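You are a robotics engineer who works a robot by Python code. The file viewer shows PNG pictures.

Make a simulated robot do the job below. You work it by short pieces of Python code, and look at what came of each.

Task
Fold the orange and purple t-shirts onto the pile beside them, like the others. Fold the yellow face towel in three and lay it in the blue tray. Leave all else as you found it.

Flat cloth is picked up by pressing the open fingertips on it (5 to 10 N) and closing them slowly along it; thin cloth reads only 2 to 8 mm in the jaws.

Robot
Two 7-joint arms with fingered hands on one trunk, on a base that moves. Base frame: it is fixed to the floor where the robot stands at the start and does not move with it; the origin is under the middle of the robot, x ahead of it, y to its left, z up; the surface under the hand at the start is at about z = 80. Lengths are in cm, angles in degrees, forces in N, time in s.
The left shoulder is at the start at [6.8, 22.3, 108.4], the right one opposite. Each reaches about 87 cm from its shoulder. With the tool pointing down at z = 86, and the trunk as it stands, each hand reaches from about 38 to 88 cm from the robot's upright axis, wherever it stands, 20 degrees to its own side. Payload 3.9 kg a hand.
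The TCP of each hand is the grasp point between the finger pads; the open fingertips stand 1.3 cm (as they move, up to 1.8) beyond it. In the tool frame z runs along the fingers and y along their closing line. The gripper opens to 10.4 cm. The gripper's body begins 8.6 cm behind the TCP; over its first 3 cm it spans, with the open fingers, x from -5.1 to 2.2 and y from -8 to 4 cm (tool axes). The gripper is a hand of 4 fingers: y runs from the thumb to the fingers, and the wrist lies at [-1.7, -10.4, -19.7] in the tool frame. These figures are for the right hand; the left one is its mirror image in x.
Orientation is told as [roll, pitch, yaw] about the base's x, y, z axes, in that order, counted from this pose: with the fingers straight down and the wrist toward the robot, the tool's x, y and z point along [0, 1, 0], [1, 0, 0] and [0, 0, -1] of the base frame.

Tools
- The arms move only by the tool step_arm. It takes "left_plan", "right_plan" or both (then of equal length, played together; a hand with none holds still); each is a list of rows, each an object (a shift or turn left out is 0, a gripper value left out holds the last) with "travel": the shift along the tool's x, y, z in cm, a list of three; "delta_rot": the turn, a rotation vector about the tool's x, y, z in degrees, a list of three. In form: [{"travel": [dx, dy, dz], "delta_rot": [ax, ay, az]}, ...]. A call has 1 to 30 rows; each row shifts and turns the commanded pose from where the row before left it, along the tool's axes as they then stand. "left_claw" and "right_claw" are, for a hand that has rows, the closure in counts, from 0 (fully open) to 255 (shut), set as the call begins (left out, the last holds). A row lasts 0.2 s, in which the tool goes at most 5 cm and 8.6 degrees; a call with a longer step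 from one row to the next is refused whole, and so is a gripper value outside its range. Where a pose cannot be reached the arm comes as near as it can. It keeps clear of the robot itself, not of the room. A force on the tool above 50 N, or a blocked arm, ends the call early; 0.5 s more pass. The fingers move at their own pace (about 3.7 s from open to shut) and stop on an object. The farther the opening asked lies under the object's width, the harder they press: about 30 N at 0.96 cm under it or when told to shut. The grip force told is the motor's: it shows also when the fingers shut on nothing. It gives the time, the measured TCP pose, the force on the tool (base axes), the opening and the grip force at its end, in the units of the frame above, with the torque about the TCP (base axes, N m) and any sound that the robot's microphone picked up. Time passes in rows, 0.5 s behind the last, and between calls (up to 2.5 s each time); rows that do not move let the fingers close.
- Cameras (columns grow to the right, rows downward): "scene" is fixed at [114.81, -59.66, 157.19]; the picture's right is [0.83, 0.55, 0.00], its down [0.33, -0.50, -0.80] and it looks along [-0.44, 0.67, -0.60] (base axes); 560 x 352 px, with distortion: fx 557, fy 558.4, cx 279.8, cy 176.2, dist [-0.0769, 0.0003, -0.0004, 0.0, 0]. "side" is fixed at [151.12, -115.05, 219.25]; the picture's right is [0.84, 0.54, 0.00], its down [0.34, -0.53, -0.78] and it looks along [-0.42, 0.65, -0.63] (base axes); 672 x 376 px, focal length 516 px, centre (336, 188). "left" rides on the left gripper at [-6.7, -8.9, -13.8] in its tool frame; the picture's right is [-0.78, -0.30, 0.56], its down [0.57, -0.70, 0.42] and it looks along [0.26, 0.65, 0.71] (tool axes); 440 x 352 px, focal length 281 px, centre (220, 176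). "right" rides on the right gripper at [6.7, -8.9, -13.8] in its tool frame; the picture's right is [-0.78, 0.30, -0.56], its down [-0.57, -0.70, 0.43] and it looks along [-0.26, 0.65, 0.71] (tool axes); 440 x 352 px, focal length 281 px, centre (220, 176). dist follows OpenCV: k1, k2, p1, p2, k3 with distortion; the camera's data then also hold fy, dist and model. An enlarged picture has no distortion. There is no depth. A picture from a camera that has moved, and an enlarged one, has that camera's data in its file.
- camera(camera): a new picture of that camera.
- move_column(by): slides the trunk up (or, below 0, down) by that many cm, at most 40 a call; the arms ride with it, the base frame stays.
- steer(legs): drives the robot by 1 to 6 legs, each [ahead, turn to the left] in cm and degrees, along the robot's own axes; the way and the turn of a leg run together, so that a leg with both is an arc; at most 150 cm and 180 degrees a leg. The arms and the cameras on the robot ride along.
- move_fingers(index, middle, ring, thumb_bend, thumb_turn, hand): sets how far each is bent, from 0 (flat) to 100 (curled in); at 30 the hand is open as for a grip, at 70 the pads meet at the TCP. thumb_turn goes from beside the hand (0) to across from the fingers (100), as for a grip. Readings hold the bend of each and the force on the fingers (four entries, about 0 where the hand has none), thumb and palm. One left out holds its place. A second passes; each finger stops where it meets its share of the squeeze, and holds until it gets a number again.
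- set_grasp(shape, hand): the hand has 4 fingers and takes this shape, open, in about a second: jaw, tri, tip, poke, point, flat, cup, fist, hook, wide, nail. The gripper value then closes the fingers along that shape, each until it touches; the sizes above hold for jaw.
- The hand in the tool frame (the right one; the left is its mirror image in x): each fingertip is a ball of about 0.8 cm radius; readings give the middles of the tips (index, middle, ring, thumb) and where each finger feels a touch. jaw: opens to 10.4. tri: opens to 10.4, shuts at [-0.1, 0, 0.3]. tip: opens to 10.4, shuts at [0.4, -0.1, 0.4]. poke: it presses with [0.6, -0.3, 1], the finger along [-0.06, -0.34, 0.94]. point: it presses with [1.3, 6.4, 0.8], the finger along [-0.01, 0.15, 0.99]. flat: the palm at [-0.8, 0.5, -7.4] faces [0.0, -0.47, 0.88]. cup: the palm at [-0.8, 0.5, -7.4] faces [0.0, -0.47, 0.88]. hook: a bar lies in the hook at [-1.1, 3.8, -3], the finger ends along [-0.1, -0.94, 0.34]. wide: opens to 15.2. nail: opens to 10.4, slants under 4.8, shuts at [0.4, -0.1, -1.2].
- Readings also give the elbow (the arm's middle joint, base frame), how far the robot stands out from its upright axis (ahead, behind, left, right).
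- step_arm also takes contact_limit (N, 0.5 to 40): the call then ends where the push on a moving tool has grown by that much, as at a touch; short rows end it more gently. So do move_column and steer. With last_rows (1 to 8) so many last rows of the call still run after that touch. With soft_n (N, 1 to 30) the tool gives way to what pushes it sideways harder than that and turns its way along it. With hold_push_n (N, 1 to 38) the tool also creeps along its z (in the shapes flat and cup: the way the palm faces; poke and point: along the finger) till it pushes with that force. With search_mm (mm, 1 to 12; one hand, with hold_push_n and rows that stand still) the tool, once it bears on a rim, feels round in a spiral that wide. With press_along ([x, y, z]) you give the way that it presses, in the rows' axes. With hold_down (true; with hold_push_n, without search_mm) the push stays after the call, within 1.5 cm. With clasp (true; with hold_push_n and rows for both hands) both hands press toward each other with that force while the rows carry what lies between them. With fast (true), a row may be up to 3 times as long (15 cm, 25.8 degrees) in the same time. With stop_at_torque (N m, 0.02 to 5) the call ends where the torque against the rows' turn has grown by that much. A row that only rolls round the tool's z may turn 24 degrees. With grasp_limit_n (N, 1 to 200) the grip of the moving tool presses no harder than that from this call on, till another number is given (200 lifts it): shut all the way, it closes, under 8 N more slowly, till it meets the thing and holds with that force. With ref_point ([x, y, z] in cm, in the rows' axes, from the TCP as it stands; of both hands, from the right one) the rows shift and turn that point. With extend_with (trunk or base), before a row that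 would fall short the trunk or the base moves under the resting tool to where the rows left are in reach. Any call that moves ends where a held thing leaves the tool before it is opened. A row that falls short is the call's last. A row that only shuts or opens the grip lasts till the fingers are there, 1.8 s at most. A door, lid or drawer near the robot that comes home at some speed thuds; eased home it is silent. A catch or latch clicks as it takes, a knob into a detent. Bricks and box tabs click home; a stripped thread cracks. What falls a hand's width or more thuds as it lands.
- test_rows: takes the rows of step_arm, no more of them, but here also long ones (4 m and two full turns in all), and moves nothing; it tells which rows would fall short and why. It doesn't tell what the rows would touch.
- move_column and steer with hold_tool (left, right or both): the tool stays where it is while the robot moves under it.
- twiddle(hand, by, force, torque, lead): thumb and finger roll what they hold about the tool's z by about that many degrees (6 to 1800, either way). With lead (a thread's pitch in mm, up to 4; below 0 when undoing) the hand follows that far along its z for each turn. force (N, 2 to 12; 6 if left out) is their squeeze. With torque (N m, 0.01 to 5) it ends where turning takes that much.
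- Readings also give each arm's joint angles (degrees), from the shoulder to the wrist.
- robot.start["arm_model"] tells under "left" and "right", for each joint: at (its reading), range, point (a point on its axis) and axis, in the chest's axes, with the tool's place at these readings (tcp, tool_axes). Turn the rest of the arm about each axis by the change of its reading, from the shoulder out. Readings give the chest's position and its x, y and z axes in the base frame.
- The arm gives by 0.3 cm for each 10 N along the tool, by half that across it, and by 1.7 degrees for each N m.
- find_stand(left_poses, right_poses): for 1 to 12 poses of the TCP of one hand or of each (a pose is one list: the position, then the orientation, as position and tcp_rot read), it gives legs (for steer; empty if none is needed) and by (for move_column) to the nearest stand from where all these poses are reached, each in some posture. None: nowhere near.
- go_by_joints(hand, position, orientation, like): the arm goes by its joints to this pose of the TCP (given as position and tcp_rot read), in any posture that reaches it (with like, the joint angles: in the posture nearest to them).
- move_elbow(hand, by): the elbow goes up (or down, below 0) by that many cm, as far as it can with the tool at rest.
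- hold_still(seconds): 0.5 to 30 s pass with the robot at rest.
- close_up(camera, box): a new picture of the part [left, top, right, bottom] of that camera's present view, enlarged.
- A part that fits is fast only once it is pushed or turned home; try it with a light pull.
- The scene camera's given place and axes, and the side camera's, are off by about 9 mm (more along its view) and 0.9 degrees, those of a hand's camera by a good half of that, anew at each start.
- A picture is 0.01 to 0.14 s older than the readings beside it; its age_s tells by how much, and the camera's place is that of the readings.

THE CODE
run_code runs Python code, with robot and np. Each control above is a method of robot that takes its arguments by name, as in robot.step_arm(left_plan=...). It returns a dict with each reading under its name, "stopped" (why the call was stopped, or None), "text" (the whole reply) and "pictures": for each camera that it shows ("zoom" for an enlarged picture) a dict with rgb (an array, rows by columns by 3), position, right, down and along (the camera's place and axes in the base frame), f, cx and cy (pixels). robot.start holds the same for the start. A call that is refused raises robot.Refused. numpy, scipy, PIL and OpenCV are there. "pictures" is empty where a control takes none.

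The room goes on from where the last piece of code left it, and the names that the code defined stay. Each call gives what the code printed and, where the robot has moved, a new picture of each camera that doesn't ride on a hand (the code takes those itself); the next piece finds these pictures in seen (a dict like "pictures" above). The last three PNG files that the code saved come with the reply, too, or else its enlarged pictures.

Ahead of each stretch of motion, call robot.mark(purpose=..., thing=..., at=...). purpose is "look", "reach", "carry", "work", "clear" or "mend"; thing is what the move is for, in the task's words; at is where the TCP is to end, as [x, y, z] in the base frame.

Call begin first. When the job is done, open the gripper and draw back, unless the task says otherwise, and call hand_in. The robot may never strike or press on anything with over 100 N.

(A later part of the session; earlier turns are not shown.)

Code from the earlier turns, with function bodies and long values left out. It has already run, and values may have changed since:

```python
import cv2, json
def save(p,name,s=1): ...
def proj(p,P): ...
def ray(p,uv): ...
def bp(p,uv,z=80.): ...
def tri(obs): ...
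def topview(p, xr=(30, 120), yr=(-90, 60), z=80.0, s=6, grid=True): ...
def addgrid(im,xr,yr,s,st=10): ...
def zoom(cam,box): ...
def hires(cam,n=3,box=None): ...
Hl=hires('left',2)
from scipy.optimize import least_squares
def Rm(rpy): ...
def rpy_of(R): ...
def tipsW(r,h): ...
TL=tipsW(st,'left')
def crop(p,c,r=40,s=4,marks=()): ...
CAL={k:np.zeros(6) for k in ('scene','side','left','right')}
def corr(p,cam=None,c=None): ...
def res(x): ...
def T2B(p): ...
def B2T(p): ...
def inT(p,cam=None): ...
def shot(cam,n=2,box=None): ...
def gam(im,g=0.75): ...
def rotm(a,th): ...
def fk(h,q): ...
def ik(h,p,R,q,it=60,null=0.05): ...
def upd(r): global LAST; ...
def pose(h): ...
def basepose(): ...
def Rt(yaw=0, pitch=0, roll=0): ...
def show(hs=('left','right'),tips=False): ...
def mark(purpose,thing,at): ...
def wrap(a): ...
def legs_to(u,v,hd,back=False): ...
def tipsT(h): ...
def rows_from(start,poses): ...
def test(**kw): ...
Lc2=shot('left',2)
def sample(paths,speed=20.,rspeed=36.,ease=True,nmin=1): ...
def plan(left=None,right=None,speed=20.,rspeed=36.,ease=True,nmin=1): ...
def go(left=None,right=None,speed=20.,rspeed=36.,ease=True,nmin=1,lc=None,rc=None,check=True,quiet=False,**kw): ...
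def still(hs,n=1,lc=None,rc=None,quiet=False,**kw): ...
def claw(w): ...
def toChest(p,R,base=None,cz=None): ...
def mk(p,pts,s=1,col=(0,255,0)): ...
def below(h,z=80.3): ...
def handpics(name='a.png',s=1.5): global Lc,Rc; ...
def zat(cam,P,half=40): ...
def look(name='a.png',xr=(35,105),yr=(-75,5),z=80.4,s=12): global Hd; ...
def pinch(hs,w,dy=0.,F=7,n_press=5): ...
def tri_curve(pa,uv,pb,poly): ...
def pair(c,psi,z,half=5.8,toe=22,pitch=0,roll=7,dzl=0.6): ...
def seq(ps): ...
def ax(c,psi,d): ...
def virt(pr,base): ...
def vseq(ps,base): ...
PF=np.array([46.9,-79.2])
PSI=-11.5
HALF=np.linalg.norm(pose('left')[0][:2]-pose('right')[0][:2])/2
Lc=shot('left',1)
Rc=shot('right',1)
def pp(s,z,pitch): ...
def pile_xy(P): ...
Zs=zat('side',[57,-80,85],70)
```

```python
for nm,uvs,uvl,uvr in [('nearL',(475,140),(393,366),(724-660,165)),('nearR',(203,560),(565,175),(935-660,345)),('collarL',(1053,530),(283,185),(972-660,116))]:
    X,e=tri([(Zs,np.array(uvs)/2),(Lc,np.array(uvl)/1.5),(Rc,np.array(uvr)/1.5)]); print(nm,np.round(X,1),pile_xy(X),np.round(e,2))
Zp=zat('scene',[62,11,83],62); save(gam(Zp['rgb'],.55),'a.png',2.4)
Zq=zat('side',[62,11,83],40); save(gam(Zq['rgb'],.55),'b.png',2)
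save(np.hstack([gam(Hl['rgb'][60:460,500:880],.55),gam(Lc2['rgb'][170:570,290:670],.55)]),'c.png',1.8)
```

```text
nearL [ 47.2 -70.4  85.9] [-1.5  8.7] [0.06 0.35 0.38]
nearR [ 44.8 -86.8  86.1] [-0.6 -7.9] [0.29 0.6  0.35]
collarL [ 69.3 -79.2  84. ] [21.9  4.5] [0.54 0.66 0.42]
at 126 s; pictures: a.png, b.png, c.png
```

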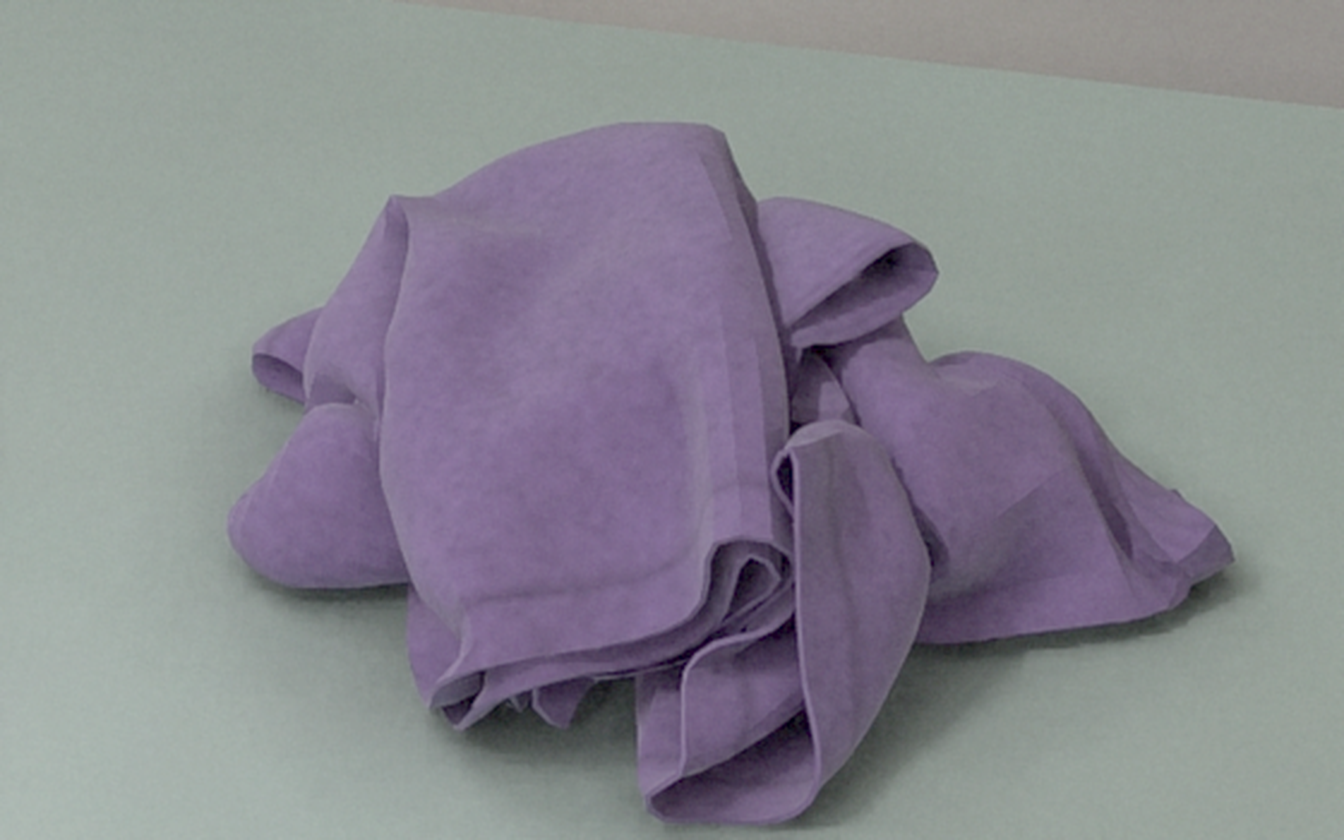

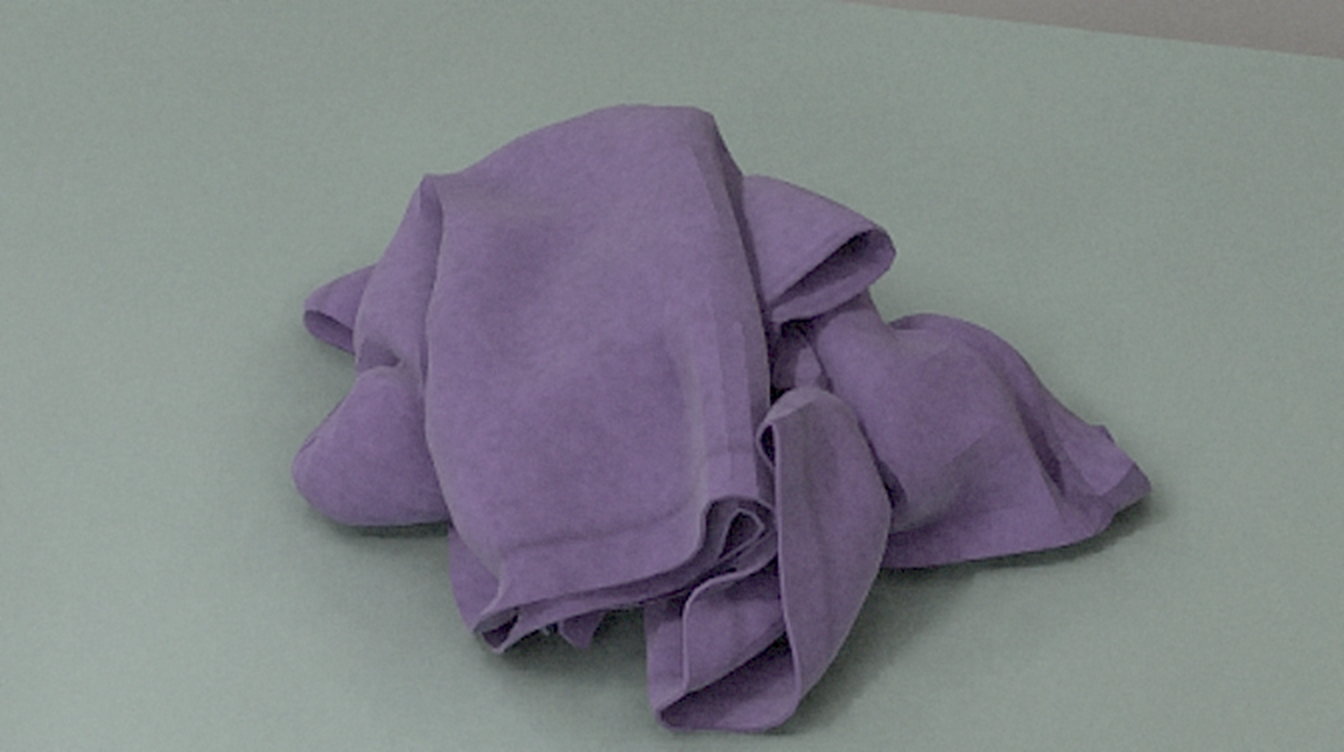

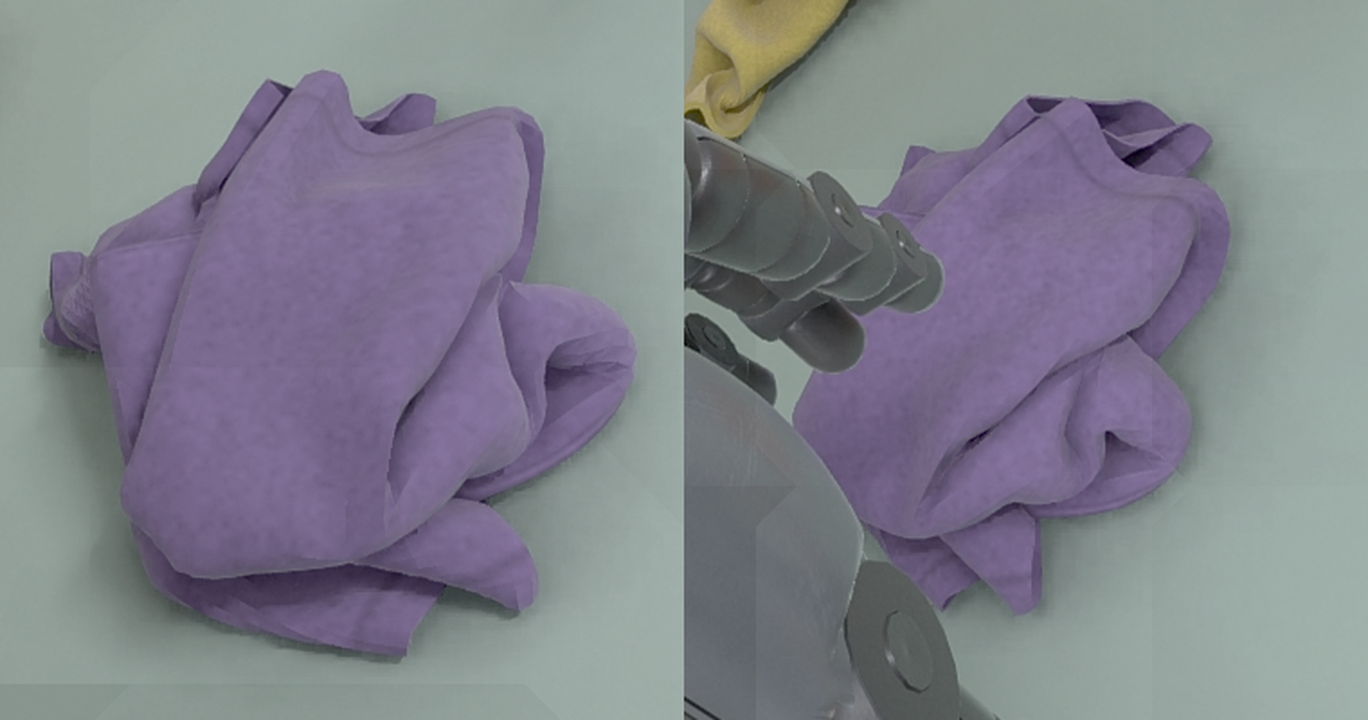

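```python
def zavg(cam,P,half,n=4):
    zs=[zat(cam,P,half) for _ in range(n)]
    z=dict(zs[0]); z['rgb']=np.mean([a['rgb'].astype(float) for a in zs],0); return z
def enh(im,lo=None,hi=None):
    g=np.asarray(im,float); m=g[...,2]>g[...,1]*1.1
    lo=np.percentile(g[m].mean(-1),.5) if lo is None else lo; hi=np.percentile(g[m].mean(-1),99.7) if hi is None else hi
    return np.clip(((g-lo*.6)/(hi*1.25-lo*.6)).clip(0,None)**.8*255,0,255).astype(np.uint8)
Zp=zavg('scene',[62,3,83],30); save(enh(Zp['rgb']),'a.png',2.4)
Zq=zavg('side',[62,3,83],18); save(enh(Zq['rgb']),'b.png',2)
print(Zp['f'],Zq['f'])
```

```text
5179.5 8264.4
at 126 s; pictures: a.png, b.png
```

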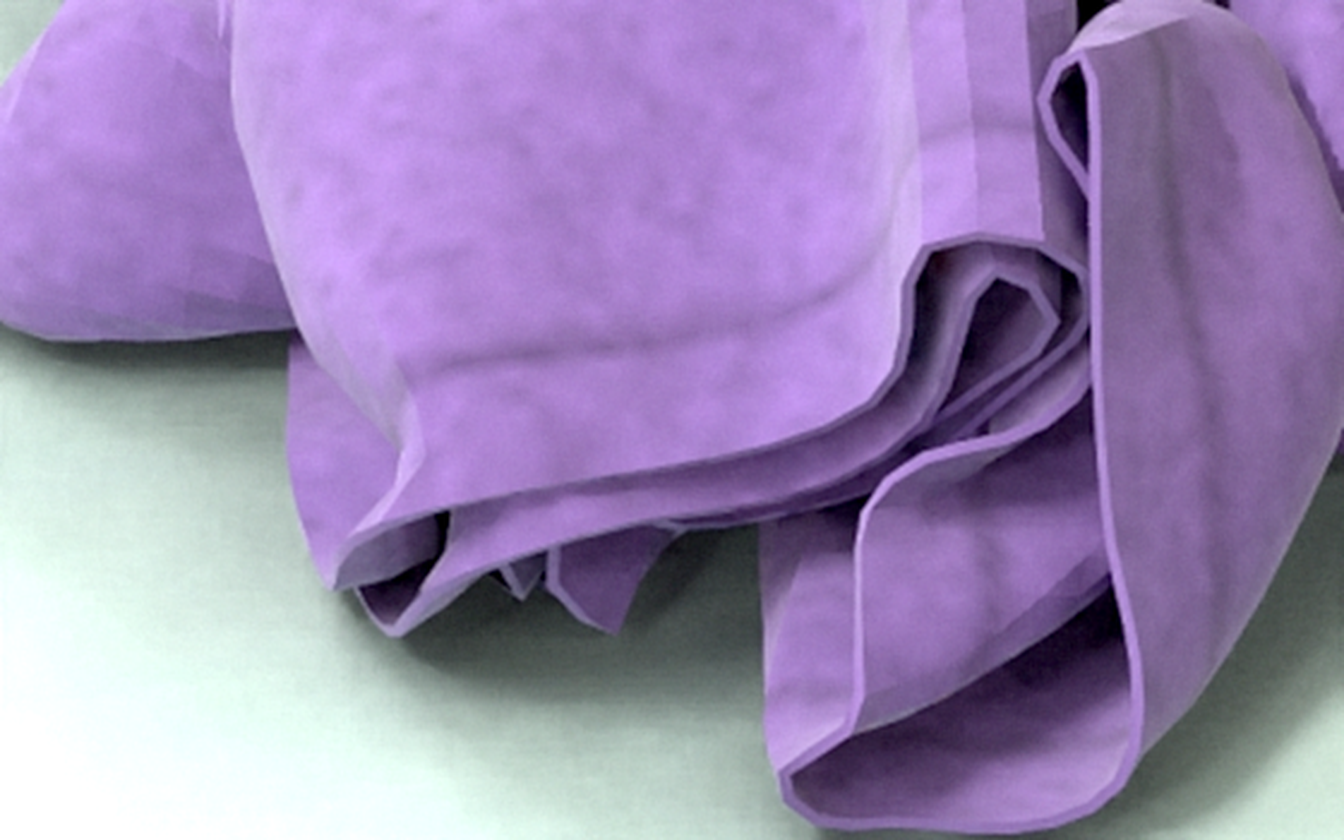

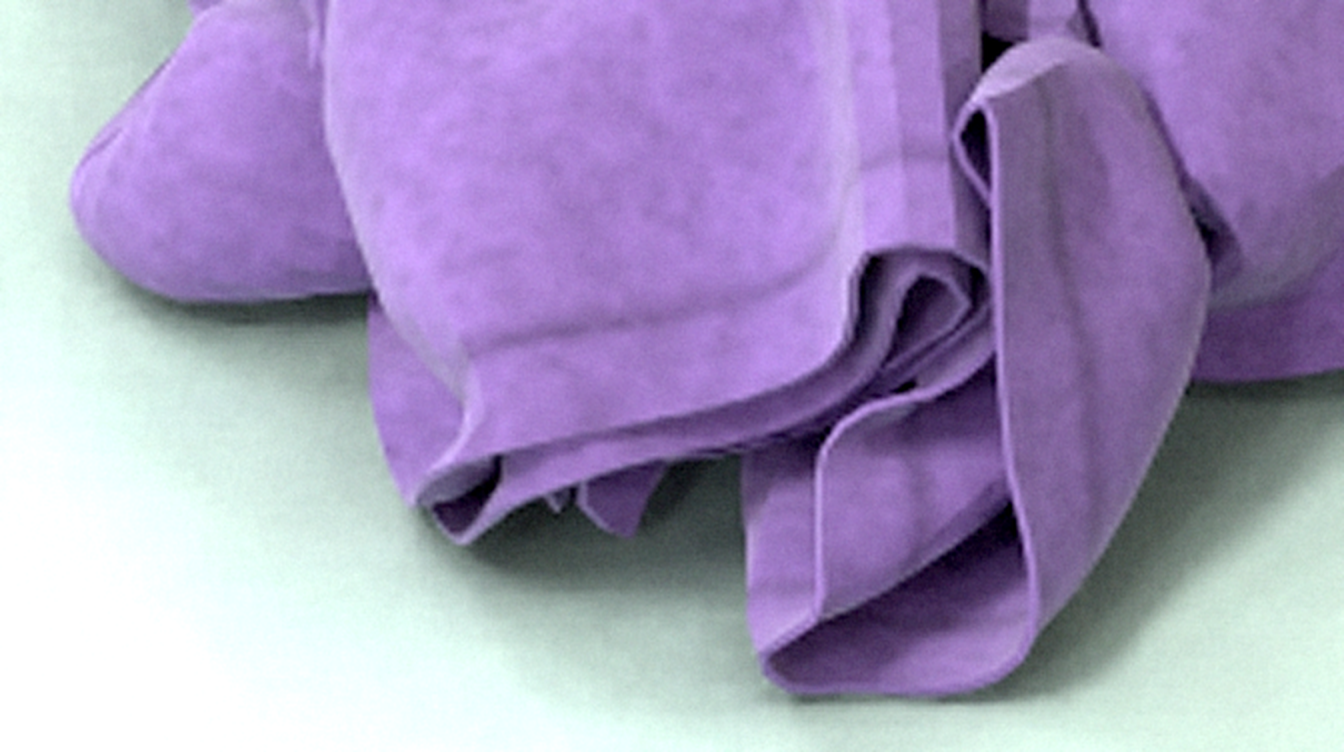

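```python
HlT=inT(Hl,'left')
X,e=tri([(Zp,np.array((345,595))/2.4),(HlT,(797,127)),(Lc2,(590,290))]); print('hem corner',X,e)
X2,e=tri([(Zp,np.array((980,240))/2.4),(HlT,(680,100)),(Lc2,(506,226))]); print('band fold',X2,e)
mark('reach','purple t-shirt',[57,4,85])
r=upd(robot.steer(legs=[[0,29.8]]))
go(left=[([52,-22,99],Rt(10)),([52,2,96],Rt(20))],right=[([60,-60,98],Rt(20)),([58,-50,100],Rt(25))],lc=claw(3.5))
Lc=shot('left',3); save(enh(Lc['rgb']),'a.png')
```

```text
hem corner [59.83  1.31 82.33] [0.9882376724296111, 0.6388137827301617, 0.5101205447175794]
band fold [65.55  3.45 85.96] [0.6340457305741164, 0.3027695780835406, 0.3616304227430923]
t 131.5 stopped None base [  5.2 -36.9  -0.2] chest z 116.51
  left [52.01  2.09 95.96] rpy [-0.2  0.3 19.8] F [0.1 0.2 0. ] w 3.38 g 0.0 ff [0.1, 0.1, 0.0, 0.0, 0.1, 0.0] q [ -5.  46.  10. 136.  31. -95.  40.] elb [13.  7. 97.]
  right [ 57.99 -49.92 100.02] rpy [-0.3 -0.1 24.7] F [ 0.1  0.4 -0.2] w 2.98 g 0.0 ff [0.0, 0.0, 0.1, 0.0, 0.0, 0.0] q [ 33.  51. -26. 131.  49. -87.  35.] elb [ 29. -79. 103.]
at 132 s; pictures: scene, side, a.png
```

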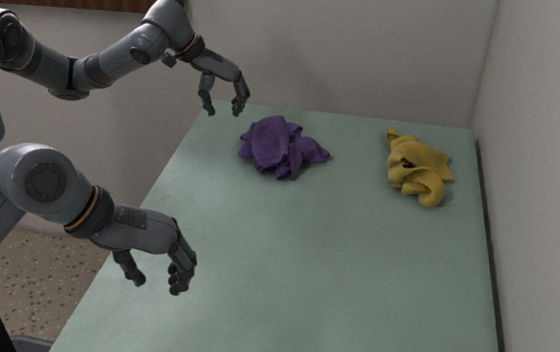

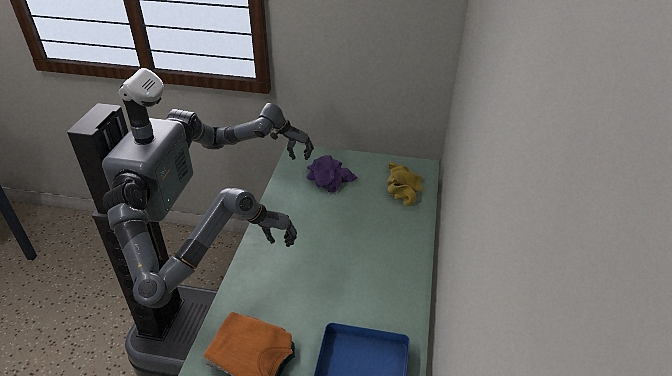

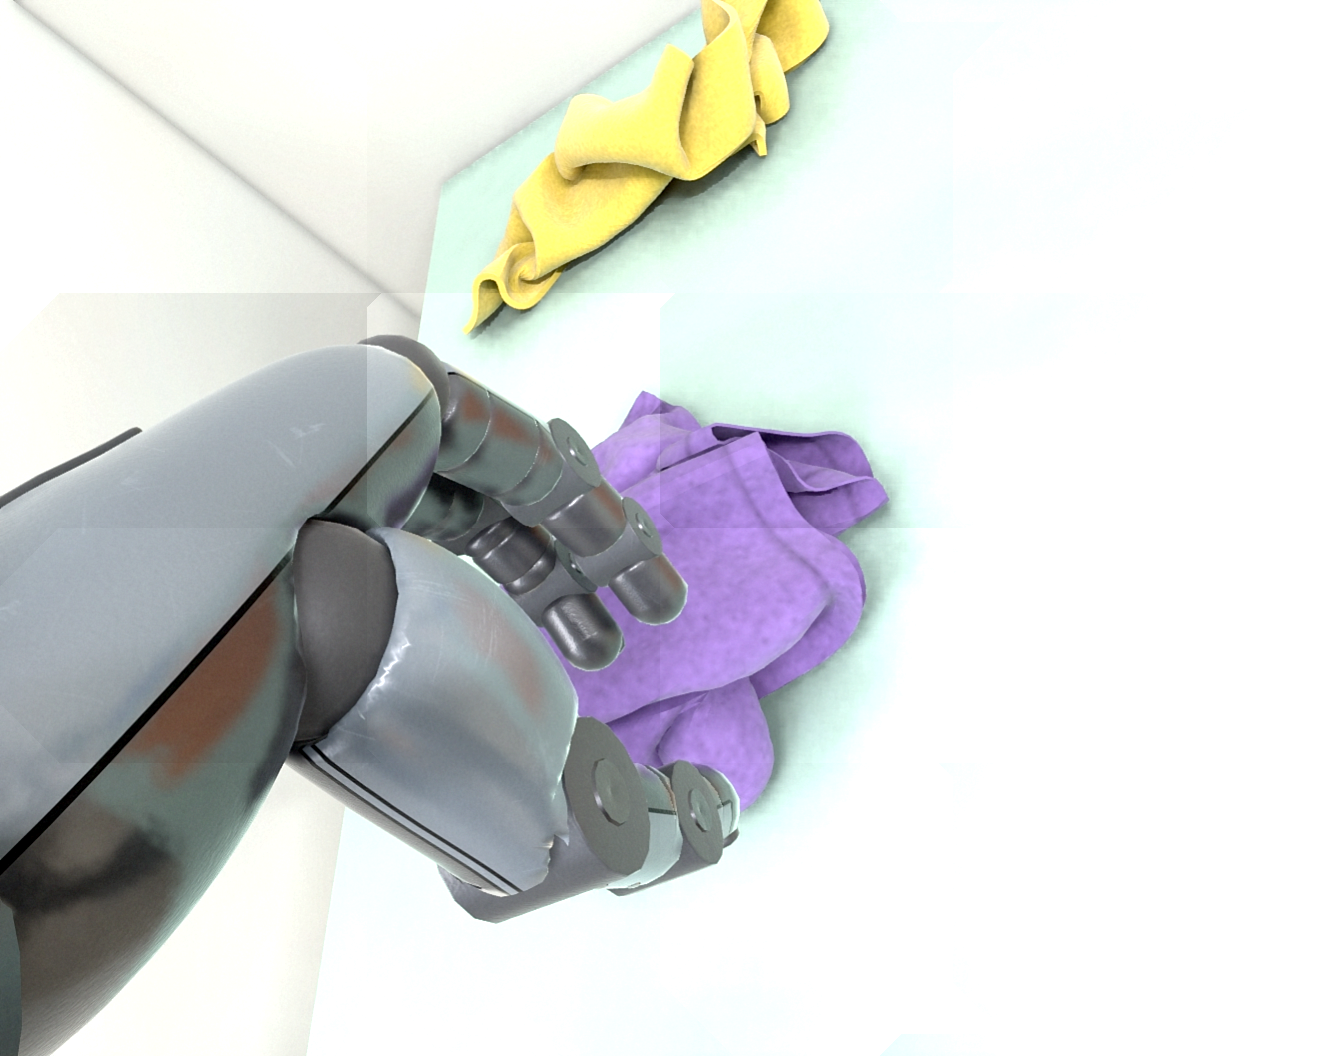

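```python
Zl=zavg('left',[60,3,83],50); save(enh(Zl['rgb']),'a.png',2.6)
def epi(pa,uv,pb,im,s,zs=(80,81,82,83,84,85,86,87,88),col=(255,0,0)):
    for z in zs:
        q=proj(pb,bp(pa,uv,z))*s; cv2.circle(im,(int(q[0]),int(q[1])),2,col,-1); cv2.putText(im,str(z),(int(q[0])+3,int(q[1])),0,.35,col,1)
im=cv2.resize(enh(Zl['rgb']),None,fx=2.6,fy=2.6,interpolation=cv2.INTER_CUBIC)
for uv,c in [((335,585),(255,0,0)),((397,632),(0,0,255)),((1040,240),(0,120,0)),((790,780),(0,0,0)),((425,420),(200,100,0))]: epi(Zp,np.array(uv)/2.4,Zl,im,2.6,col=c)
save(im,'a.png')
```

```text
at 132 s; pictures: a.png
```

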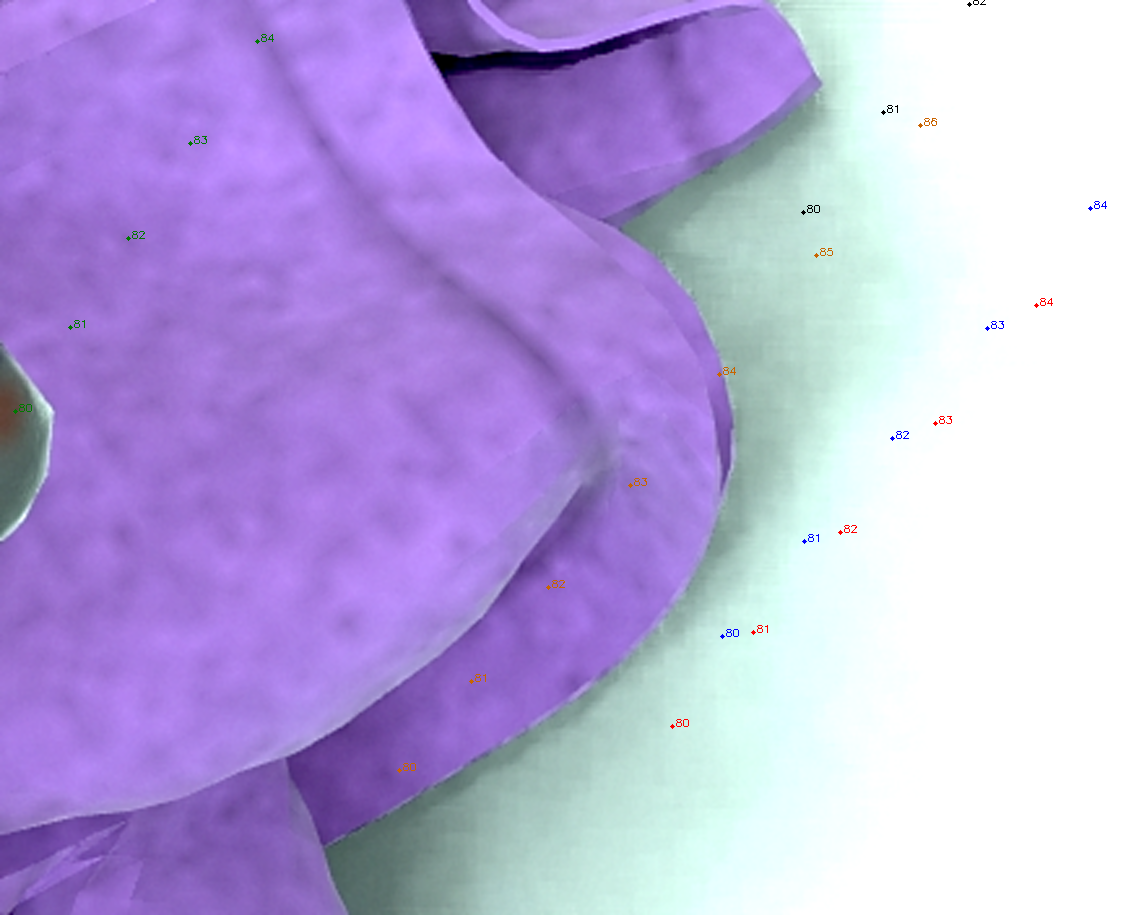

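```python
L3=Lc
def inc(p,c,dz=0):
    q=corr(p,'left',c); q['position']=q['position']+[0,0,dz]; return q
Zt=zat('scene',[90,22,82],40); save(gam(Zt['rgb']),'b.png',2)
def resL(x):
    c=x[:6]; dz=-0.4; A,B,Cc=inc(HlT,c,dz),inc(Lc2,c,dz),inc(L3,c,dz); r=[]
    r+=list((proj(B,[75.6,-12.1,80.3])-(640,76))/2)+list((proj(B,[64.8,-12.1,80.3])-(724,139))/2)
    r+=list((proj(Cc,[109.1,32.5,80])-(442,185))/3)
    for p,uv in [(Cc,(420,330)),(Cc,(345,810)),(Cc,(305,1050)),(B,(290,580)),(B,(302,700)),(A,(390,445)),(A,(630,703))]: r.append((bp(p,uv,80)[1]-32.5)/.3)
    for p,uv in [(B,(700,703)),(B,(878,622))]: r.append((bp(p,uv,80)[0]-37.4)/.4)
    for p,uv in [(A,(447,2)),(A,(275,225))]: r.append((bp(p,uv,80)[0]-109.1)/1.)
    X,e=tri([(Zp,np.array((790,780))/2.4),(Cc,(888,498)),(B,(584,245))]); r+=list(np.array(e)/.15)
    r+=list(c[:3]/.35)+list(c[3:]/.5)
    return np.array(r)
print(np.round(resL(np.zeros(6)),1))
s=least_squares(resL,np.zeros(6)); print(np.round(s.x,2),np.round(s.fun,1))
```

```text
[ 7.5 -2.4 10.1 -3.5  3.2 -0.2  2.5 -0.5 -0.8 -1.9 -1.1  0.1 -0.7  2.6  2.6  2.1  1.6  2.4  1.2  1.3  0.   0.   0.   0.   0.   0. ]
[-0.01 -0.23 -1.17 -0.36  0.61  0.52] [ 0.5  0.1  1.1 -1.2 -0.   0.8 -0.2 -0.4  0.2 -1.6 -0.2 -0.1 -0.1  0.3  0.1  0.6  0.7  0.4  0.2  0.6 -0.  -0.7 -3.3 -0.7  1.2  1. ]
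at 132 s; pictures: b.png
```

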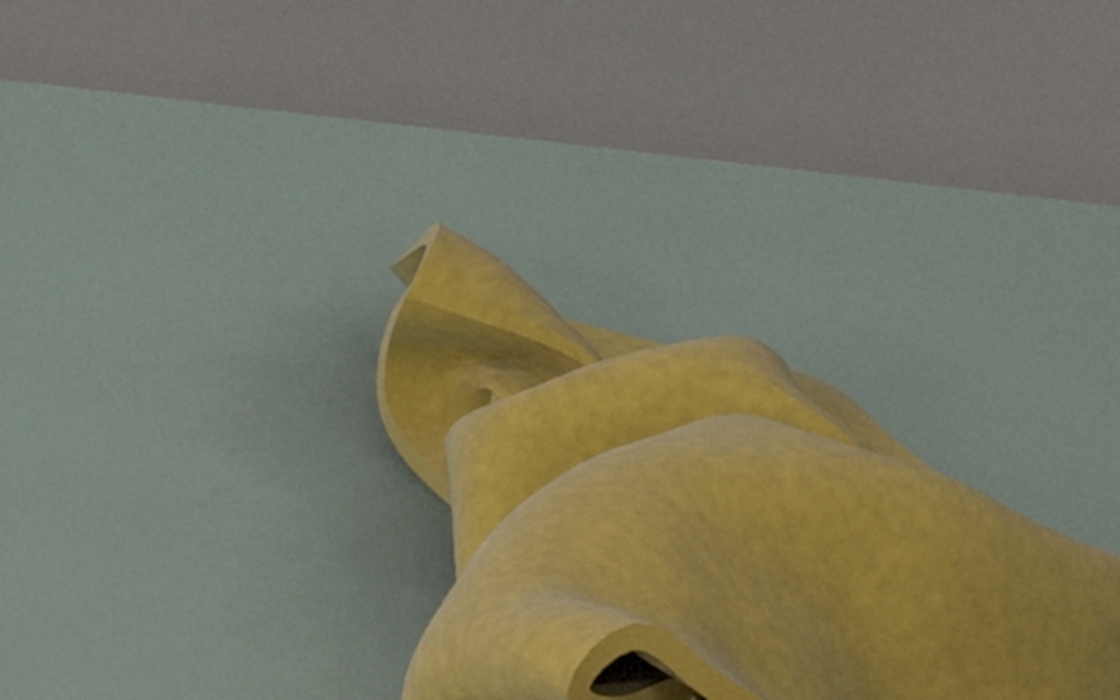

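```python
TLn=tipsT('left'); TL0=B2T(TL)
def inc2(p,c,d): 
    q=corr(p,'left',c); q['position']=q['position']+d; return q
def resL(x):
    c=x[:6]; d=x[6:9]; A,B,Cc=inc2(HlT,c,d),inc2(Lc2,c,d),inc2(L3,c,d); r=[]
    r+=list((proj(B,[75.6,-12.1,80.3])-(640,76))/2)+list((proj(B,[64.8,-12.1,80.3])-(724,139))/2)
    r+=list((proj(Cc,[109.1,32.5,80])-(442,185))/3)
    for p,uv in [(Cc,(420,330)),(Cc,(345,810)),(Cc,(305,1050)),(B,(290,580)),(B,(302,700)),(A,(390,445)),(A,(630,703))]: r.append((bp(p,uv,80)[1]-32.5)/.3)
    for p,uv in [(B,(700,703)),(B,(878,622))]: r.append((bp(p,uv,80)[0]-37.4)/.4)
    for p,uv in [(A,(447,2)),(A,(275,225))]: r.append((bp(p,uv,80)[0]-109.1)/1.)
    X,e=tri([(Zp,np.array((790,780))/2.4),(Cc,(888,498)),(B,(584,245))]); r+=list(np.array(e)/.15)
    X,e=tri([(Zt,np.array((392,268))/2),(Cc,(468,333))]); r+=list(np.array(e)/.15)
    r+=list((proj(Cc,TLn[0]+d)-(652,590))/5)+list((proj(Cc,TLn[1]+d)-(590,634))/5)+list((proj(A,TL0[0]+d)-(417,326))/3)+list((proj(A,TL0[1]+d)-(372,358))/3)
    r+=list(c[:3]/.45)+list(c[3:]/.5)+list(d/.35)
    return np.array(r)
s=least_squares(resL,np.zeros(9)); print(np.round(s.x,2),np.round(s.fun,1))
cL=s.x[:6]; dL=s.x[6:]
HlT,Lc2,L3,Zl=[inc2(p,cL,dL) for p in (HlT,Lc2,L3,Zl)]
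CAL['left']=CAL['left']+cL
_inT=inT
def inT(p,cam=None):
    q=_inT(p,cam)
    if q['cam']=='left': q['position']=q['position']+dL
    return q
im=cv2.resize(enh(Zl['rgb']),None,fx=2.6,fy=2.6,interpolation=cv2.INTER_CUBIC)
for uv,c in [((335,585),(255,0,0)),((397,632),(0,0,255)),((1040,240),(0,120,0)),((790,780),(0,0,0)),((415,385),(200,100,0))]: epi(Zp,np.array(uv)/2.4,Zl,im,2.6,col=c)
save(im,'a.png')
print(tri([(Zp,np.array((415,385))/2.4),(Zl,np.array((605,450))/2.6)]))
```

```text
[-0.14 -0.13 -0.85 -0.5   0.74  0.46 -0.19 -0.24 -0.01] [ 0.3  0.4  0.7 -0.7  0.   0.1 -0.2 -0.1  0.5 -1.4  0.  -0.3 -0.3  0.  -0.1  0.6  0.7  0.5  0.5  0.7  0.4  0.4  0.4 -0.2  0.5  0.8 -1.1 -0.  -0.3 -0.8 -0.3
 -0.3 -1.9 -1.   1.5  0.9 -0.6 -0.7 -0. ]
(array([59.35,  2.01, 83.5 ]), [0.26504314976923626, 0.2650431497692291])
at 132 s; pictures: a.png
```

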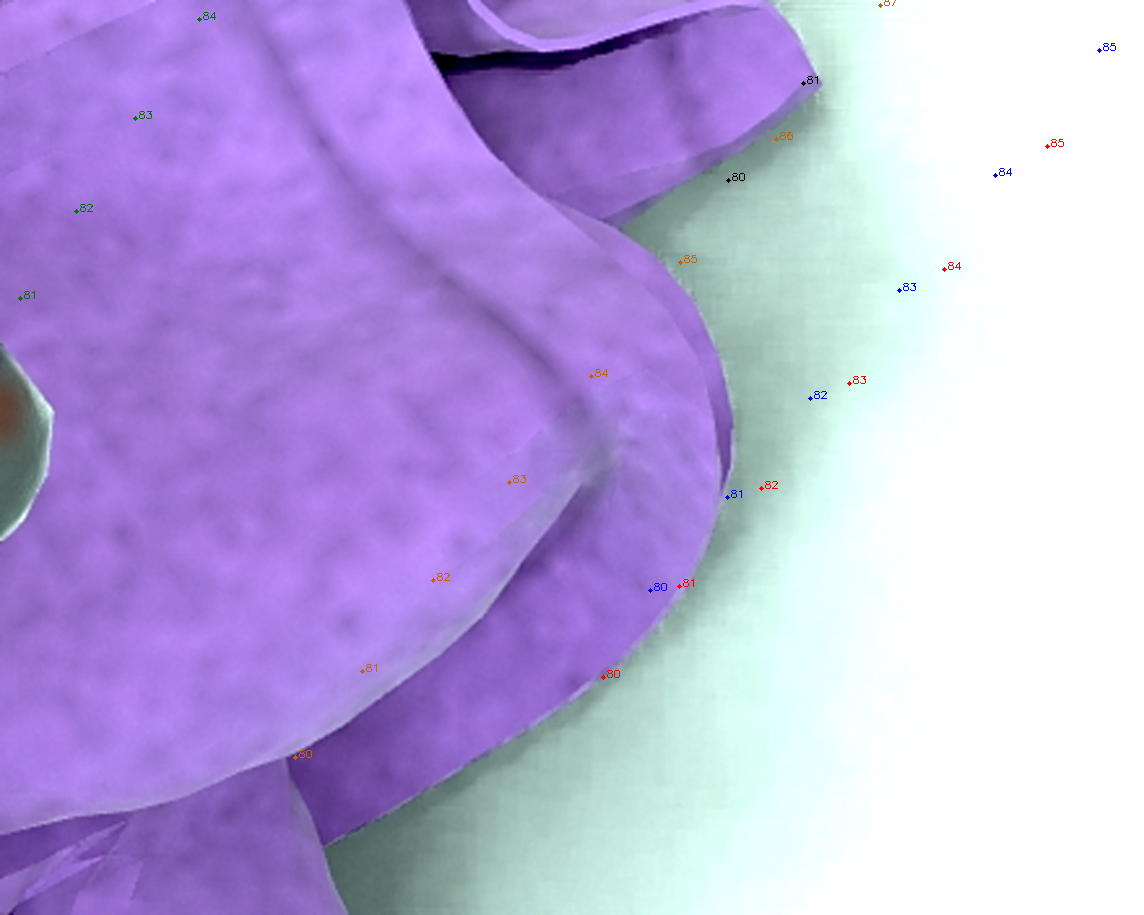

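```python
print('loop',tri([(Zp,np.array((1040,238))/2.4),(L3,(760,433))]))
print('loop near side',tri_curve(Zp,np.array((890,375))/2.4,L3,[(760,433),(775,470),(790,500),(815,530),(850,560)]))
print('loop far side',[np.round(bp(Zp,np.array((1082,285))/2.4,z),1) for z in (85,85.5,86)])
print('cuff top',tri([(Zp,np.array((1080,55))/2.4),(L3,(713,426))]))
print('cuff outer',tri_curve(Zp,np.array((1100,450))/2.4,L3,[(713,426),(790,430),(845,433),(860,450),(872,478)]))
print('cuff bottom',tri([(Zp,np.array((790,780))/2.4),(L3,(888,498))]))
print('band 4cm back',tri_curve(Zp,np.array((1030,20))/2.4,L3,[(760,433),(660,475),(600,510)]))
```

```text
loop (array([65.74,  3.01, 85.76]), [0.043183304161535666, 0.043183304161527776])
loop near side (array([64.3,  3.1, 83.9]), 0.02, array([782., 485.]))
loop far side [array([66.1,  3.4, 85. ]), array([66.3,  2.7, 85.5]), array([66.4,  2. , 86. ])]
cuff top (array([65.87,  4.38, 87.08]), [0.0370531639268873, 0.03705316392689844])
cuff outer (array([66.6,  2.1, 83.9]), 0.02, array([798., 430.]))
cuff bottom (array([63.9 , -0.24, 81.08]), [0.03785419467617695, 0.037854194676190334])
band 4cm back (array([65.1,  5.9, 86.4]), 0.0, array([689., 463.]))
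at 132 s; pictures: none, as the robot has not moved
```

```python
print([np.round(bp(L3,uv,z),1) for uv,z in [((830,590),83.5),((760,665),83.8),((680,695),84.5),((610,720),85)]])
mark('reach','purple t-shirt',[59.6,3.6,83.2])
go(left=[([58.6,3.4,89],Rt(14)),([59.5,3.6,83.2],Rt(12))],speed=12,quiet=True)
still(('left',),n=1,lc=255)
mark('work','purple t-shirt',[62,-14,112])
go(left=[([59.8,2.5,92],Rt(10)),([62,-8,108],Rt(0,-15))],speed=15)
Hs=shot('scene',2); save(enh(Hs['rgb']),'a.png'); handpics('b.png')
```

```text
[array([59.4,  1.9, 83.5]), array([57. ,  4.9, 83.8]), array([56.4,  8. , 84.5]), array([55.9, 10.8, 85. ])]
t 135.6 stopped None base [  5.2 -36.9  -0.2] chest z 116.51
  left [59.54  3.66 83.32] rpy [ 0.3 -0.5 12.3] F [ 0.3 -0.   0.8] w 0.0 g 29.8 ff [0.0, 0.0, 0.0, 0.0, 0.0, 0.0] q [ -1.  43.  -2. 112.  25. -71.  30.] elb [15.  5. 95.]
     tips [[-0.69, 0.53, 0.53], [1.07, 0.49, 0.5], [2.95, 0.05, 0.0], [-0.03, -0.86, 0.39]] [69.0, 70.0, 72.0, 70.0, 100.0]
t 138.4 stopped None base [  5.2 -36.9  -0.2] chest z 116.48
  left [ 62.02  -7.98 107.95] rpy [ -0.3 -15.   -0.1] F [-0.4  0.5 -1.6] w 0.0 g 29.9 ff [0.1, 0.0, 0.1, 0.0, 0.0, 0.0] q [ 21.  50.  -0. 131.  37. -89.  35.] elb [ 25.   7. 100.]
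at 140 s; pictures: scene, side, a.png, b.png
```

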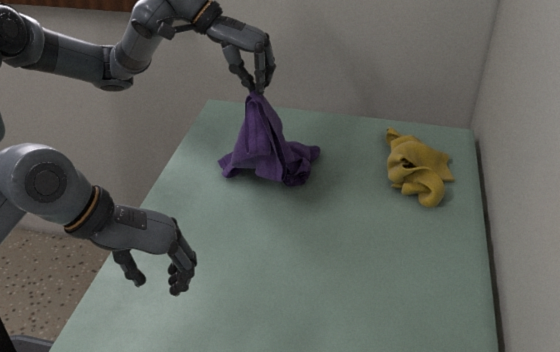

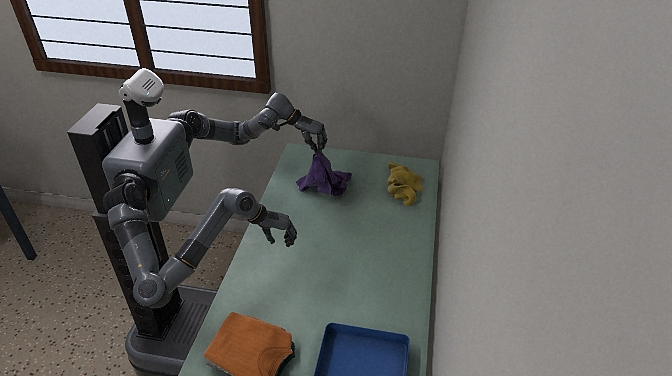

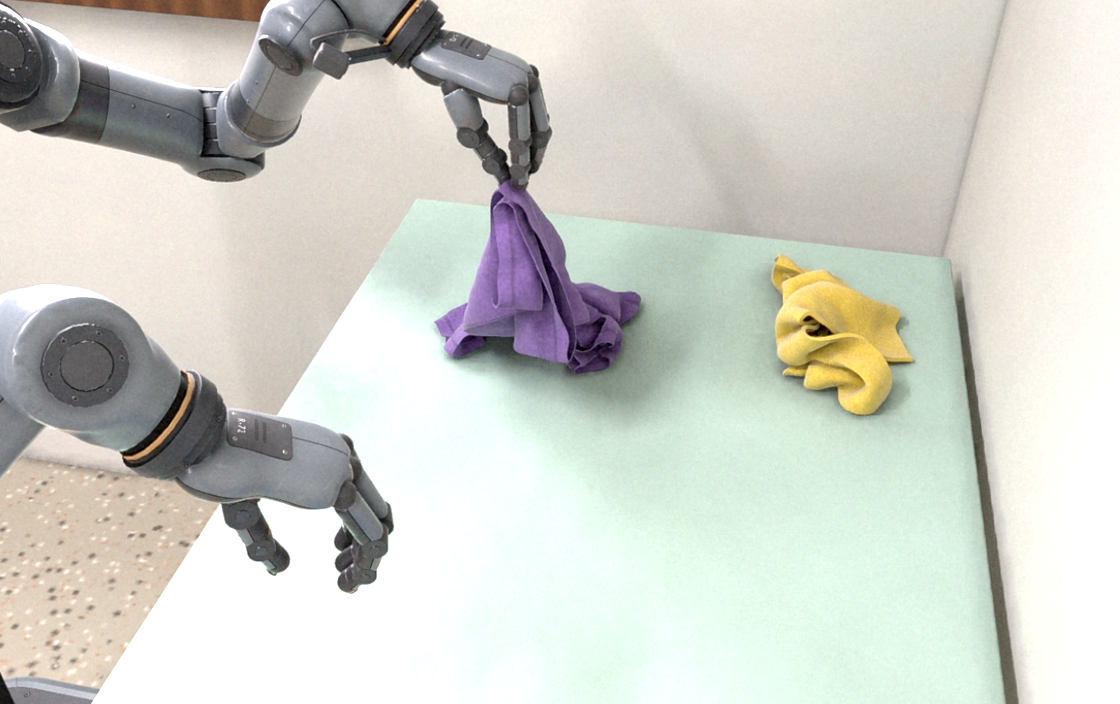

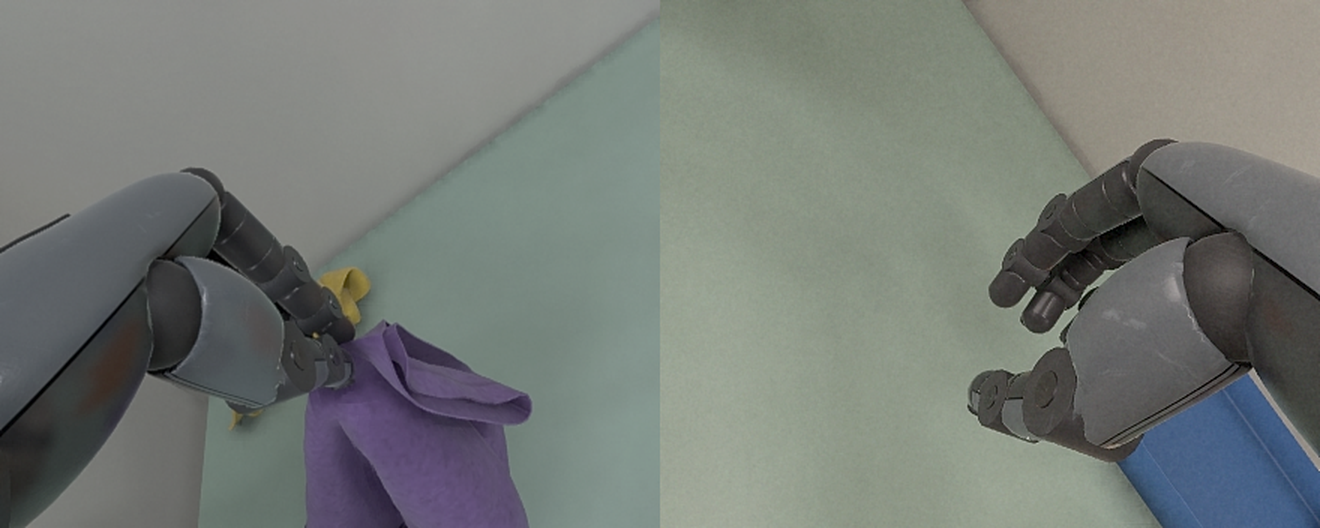

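```python
Zp=zavg('scene',[62,-5,93],85,3); save(enh(Zp['rgb']),'a.png',2.4)
Zq=zavg('side',[62,-5,93],50,3); save(enh(Zq['rgb']),'b.png',2)
Zl=zavg('left',[62,-12,99],100,2); save(enh(Zl['rgb']),'c.png',2.4)
```

```text
at 140 s; pictures: a.png, b.png, c.png
```

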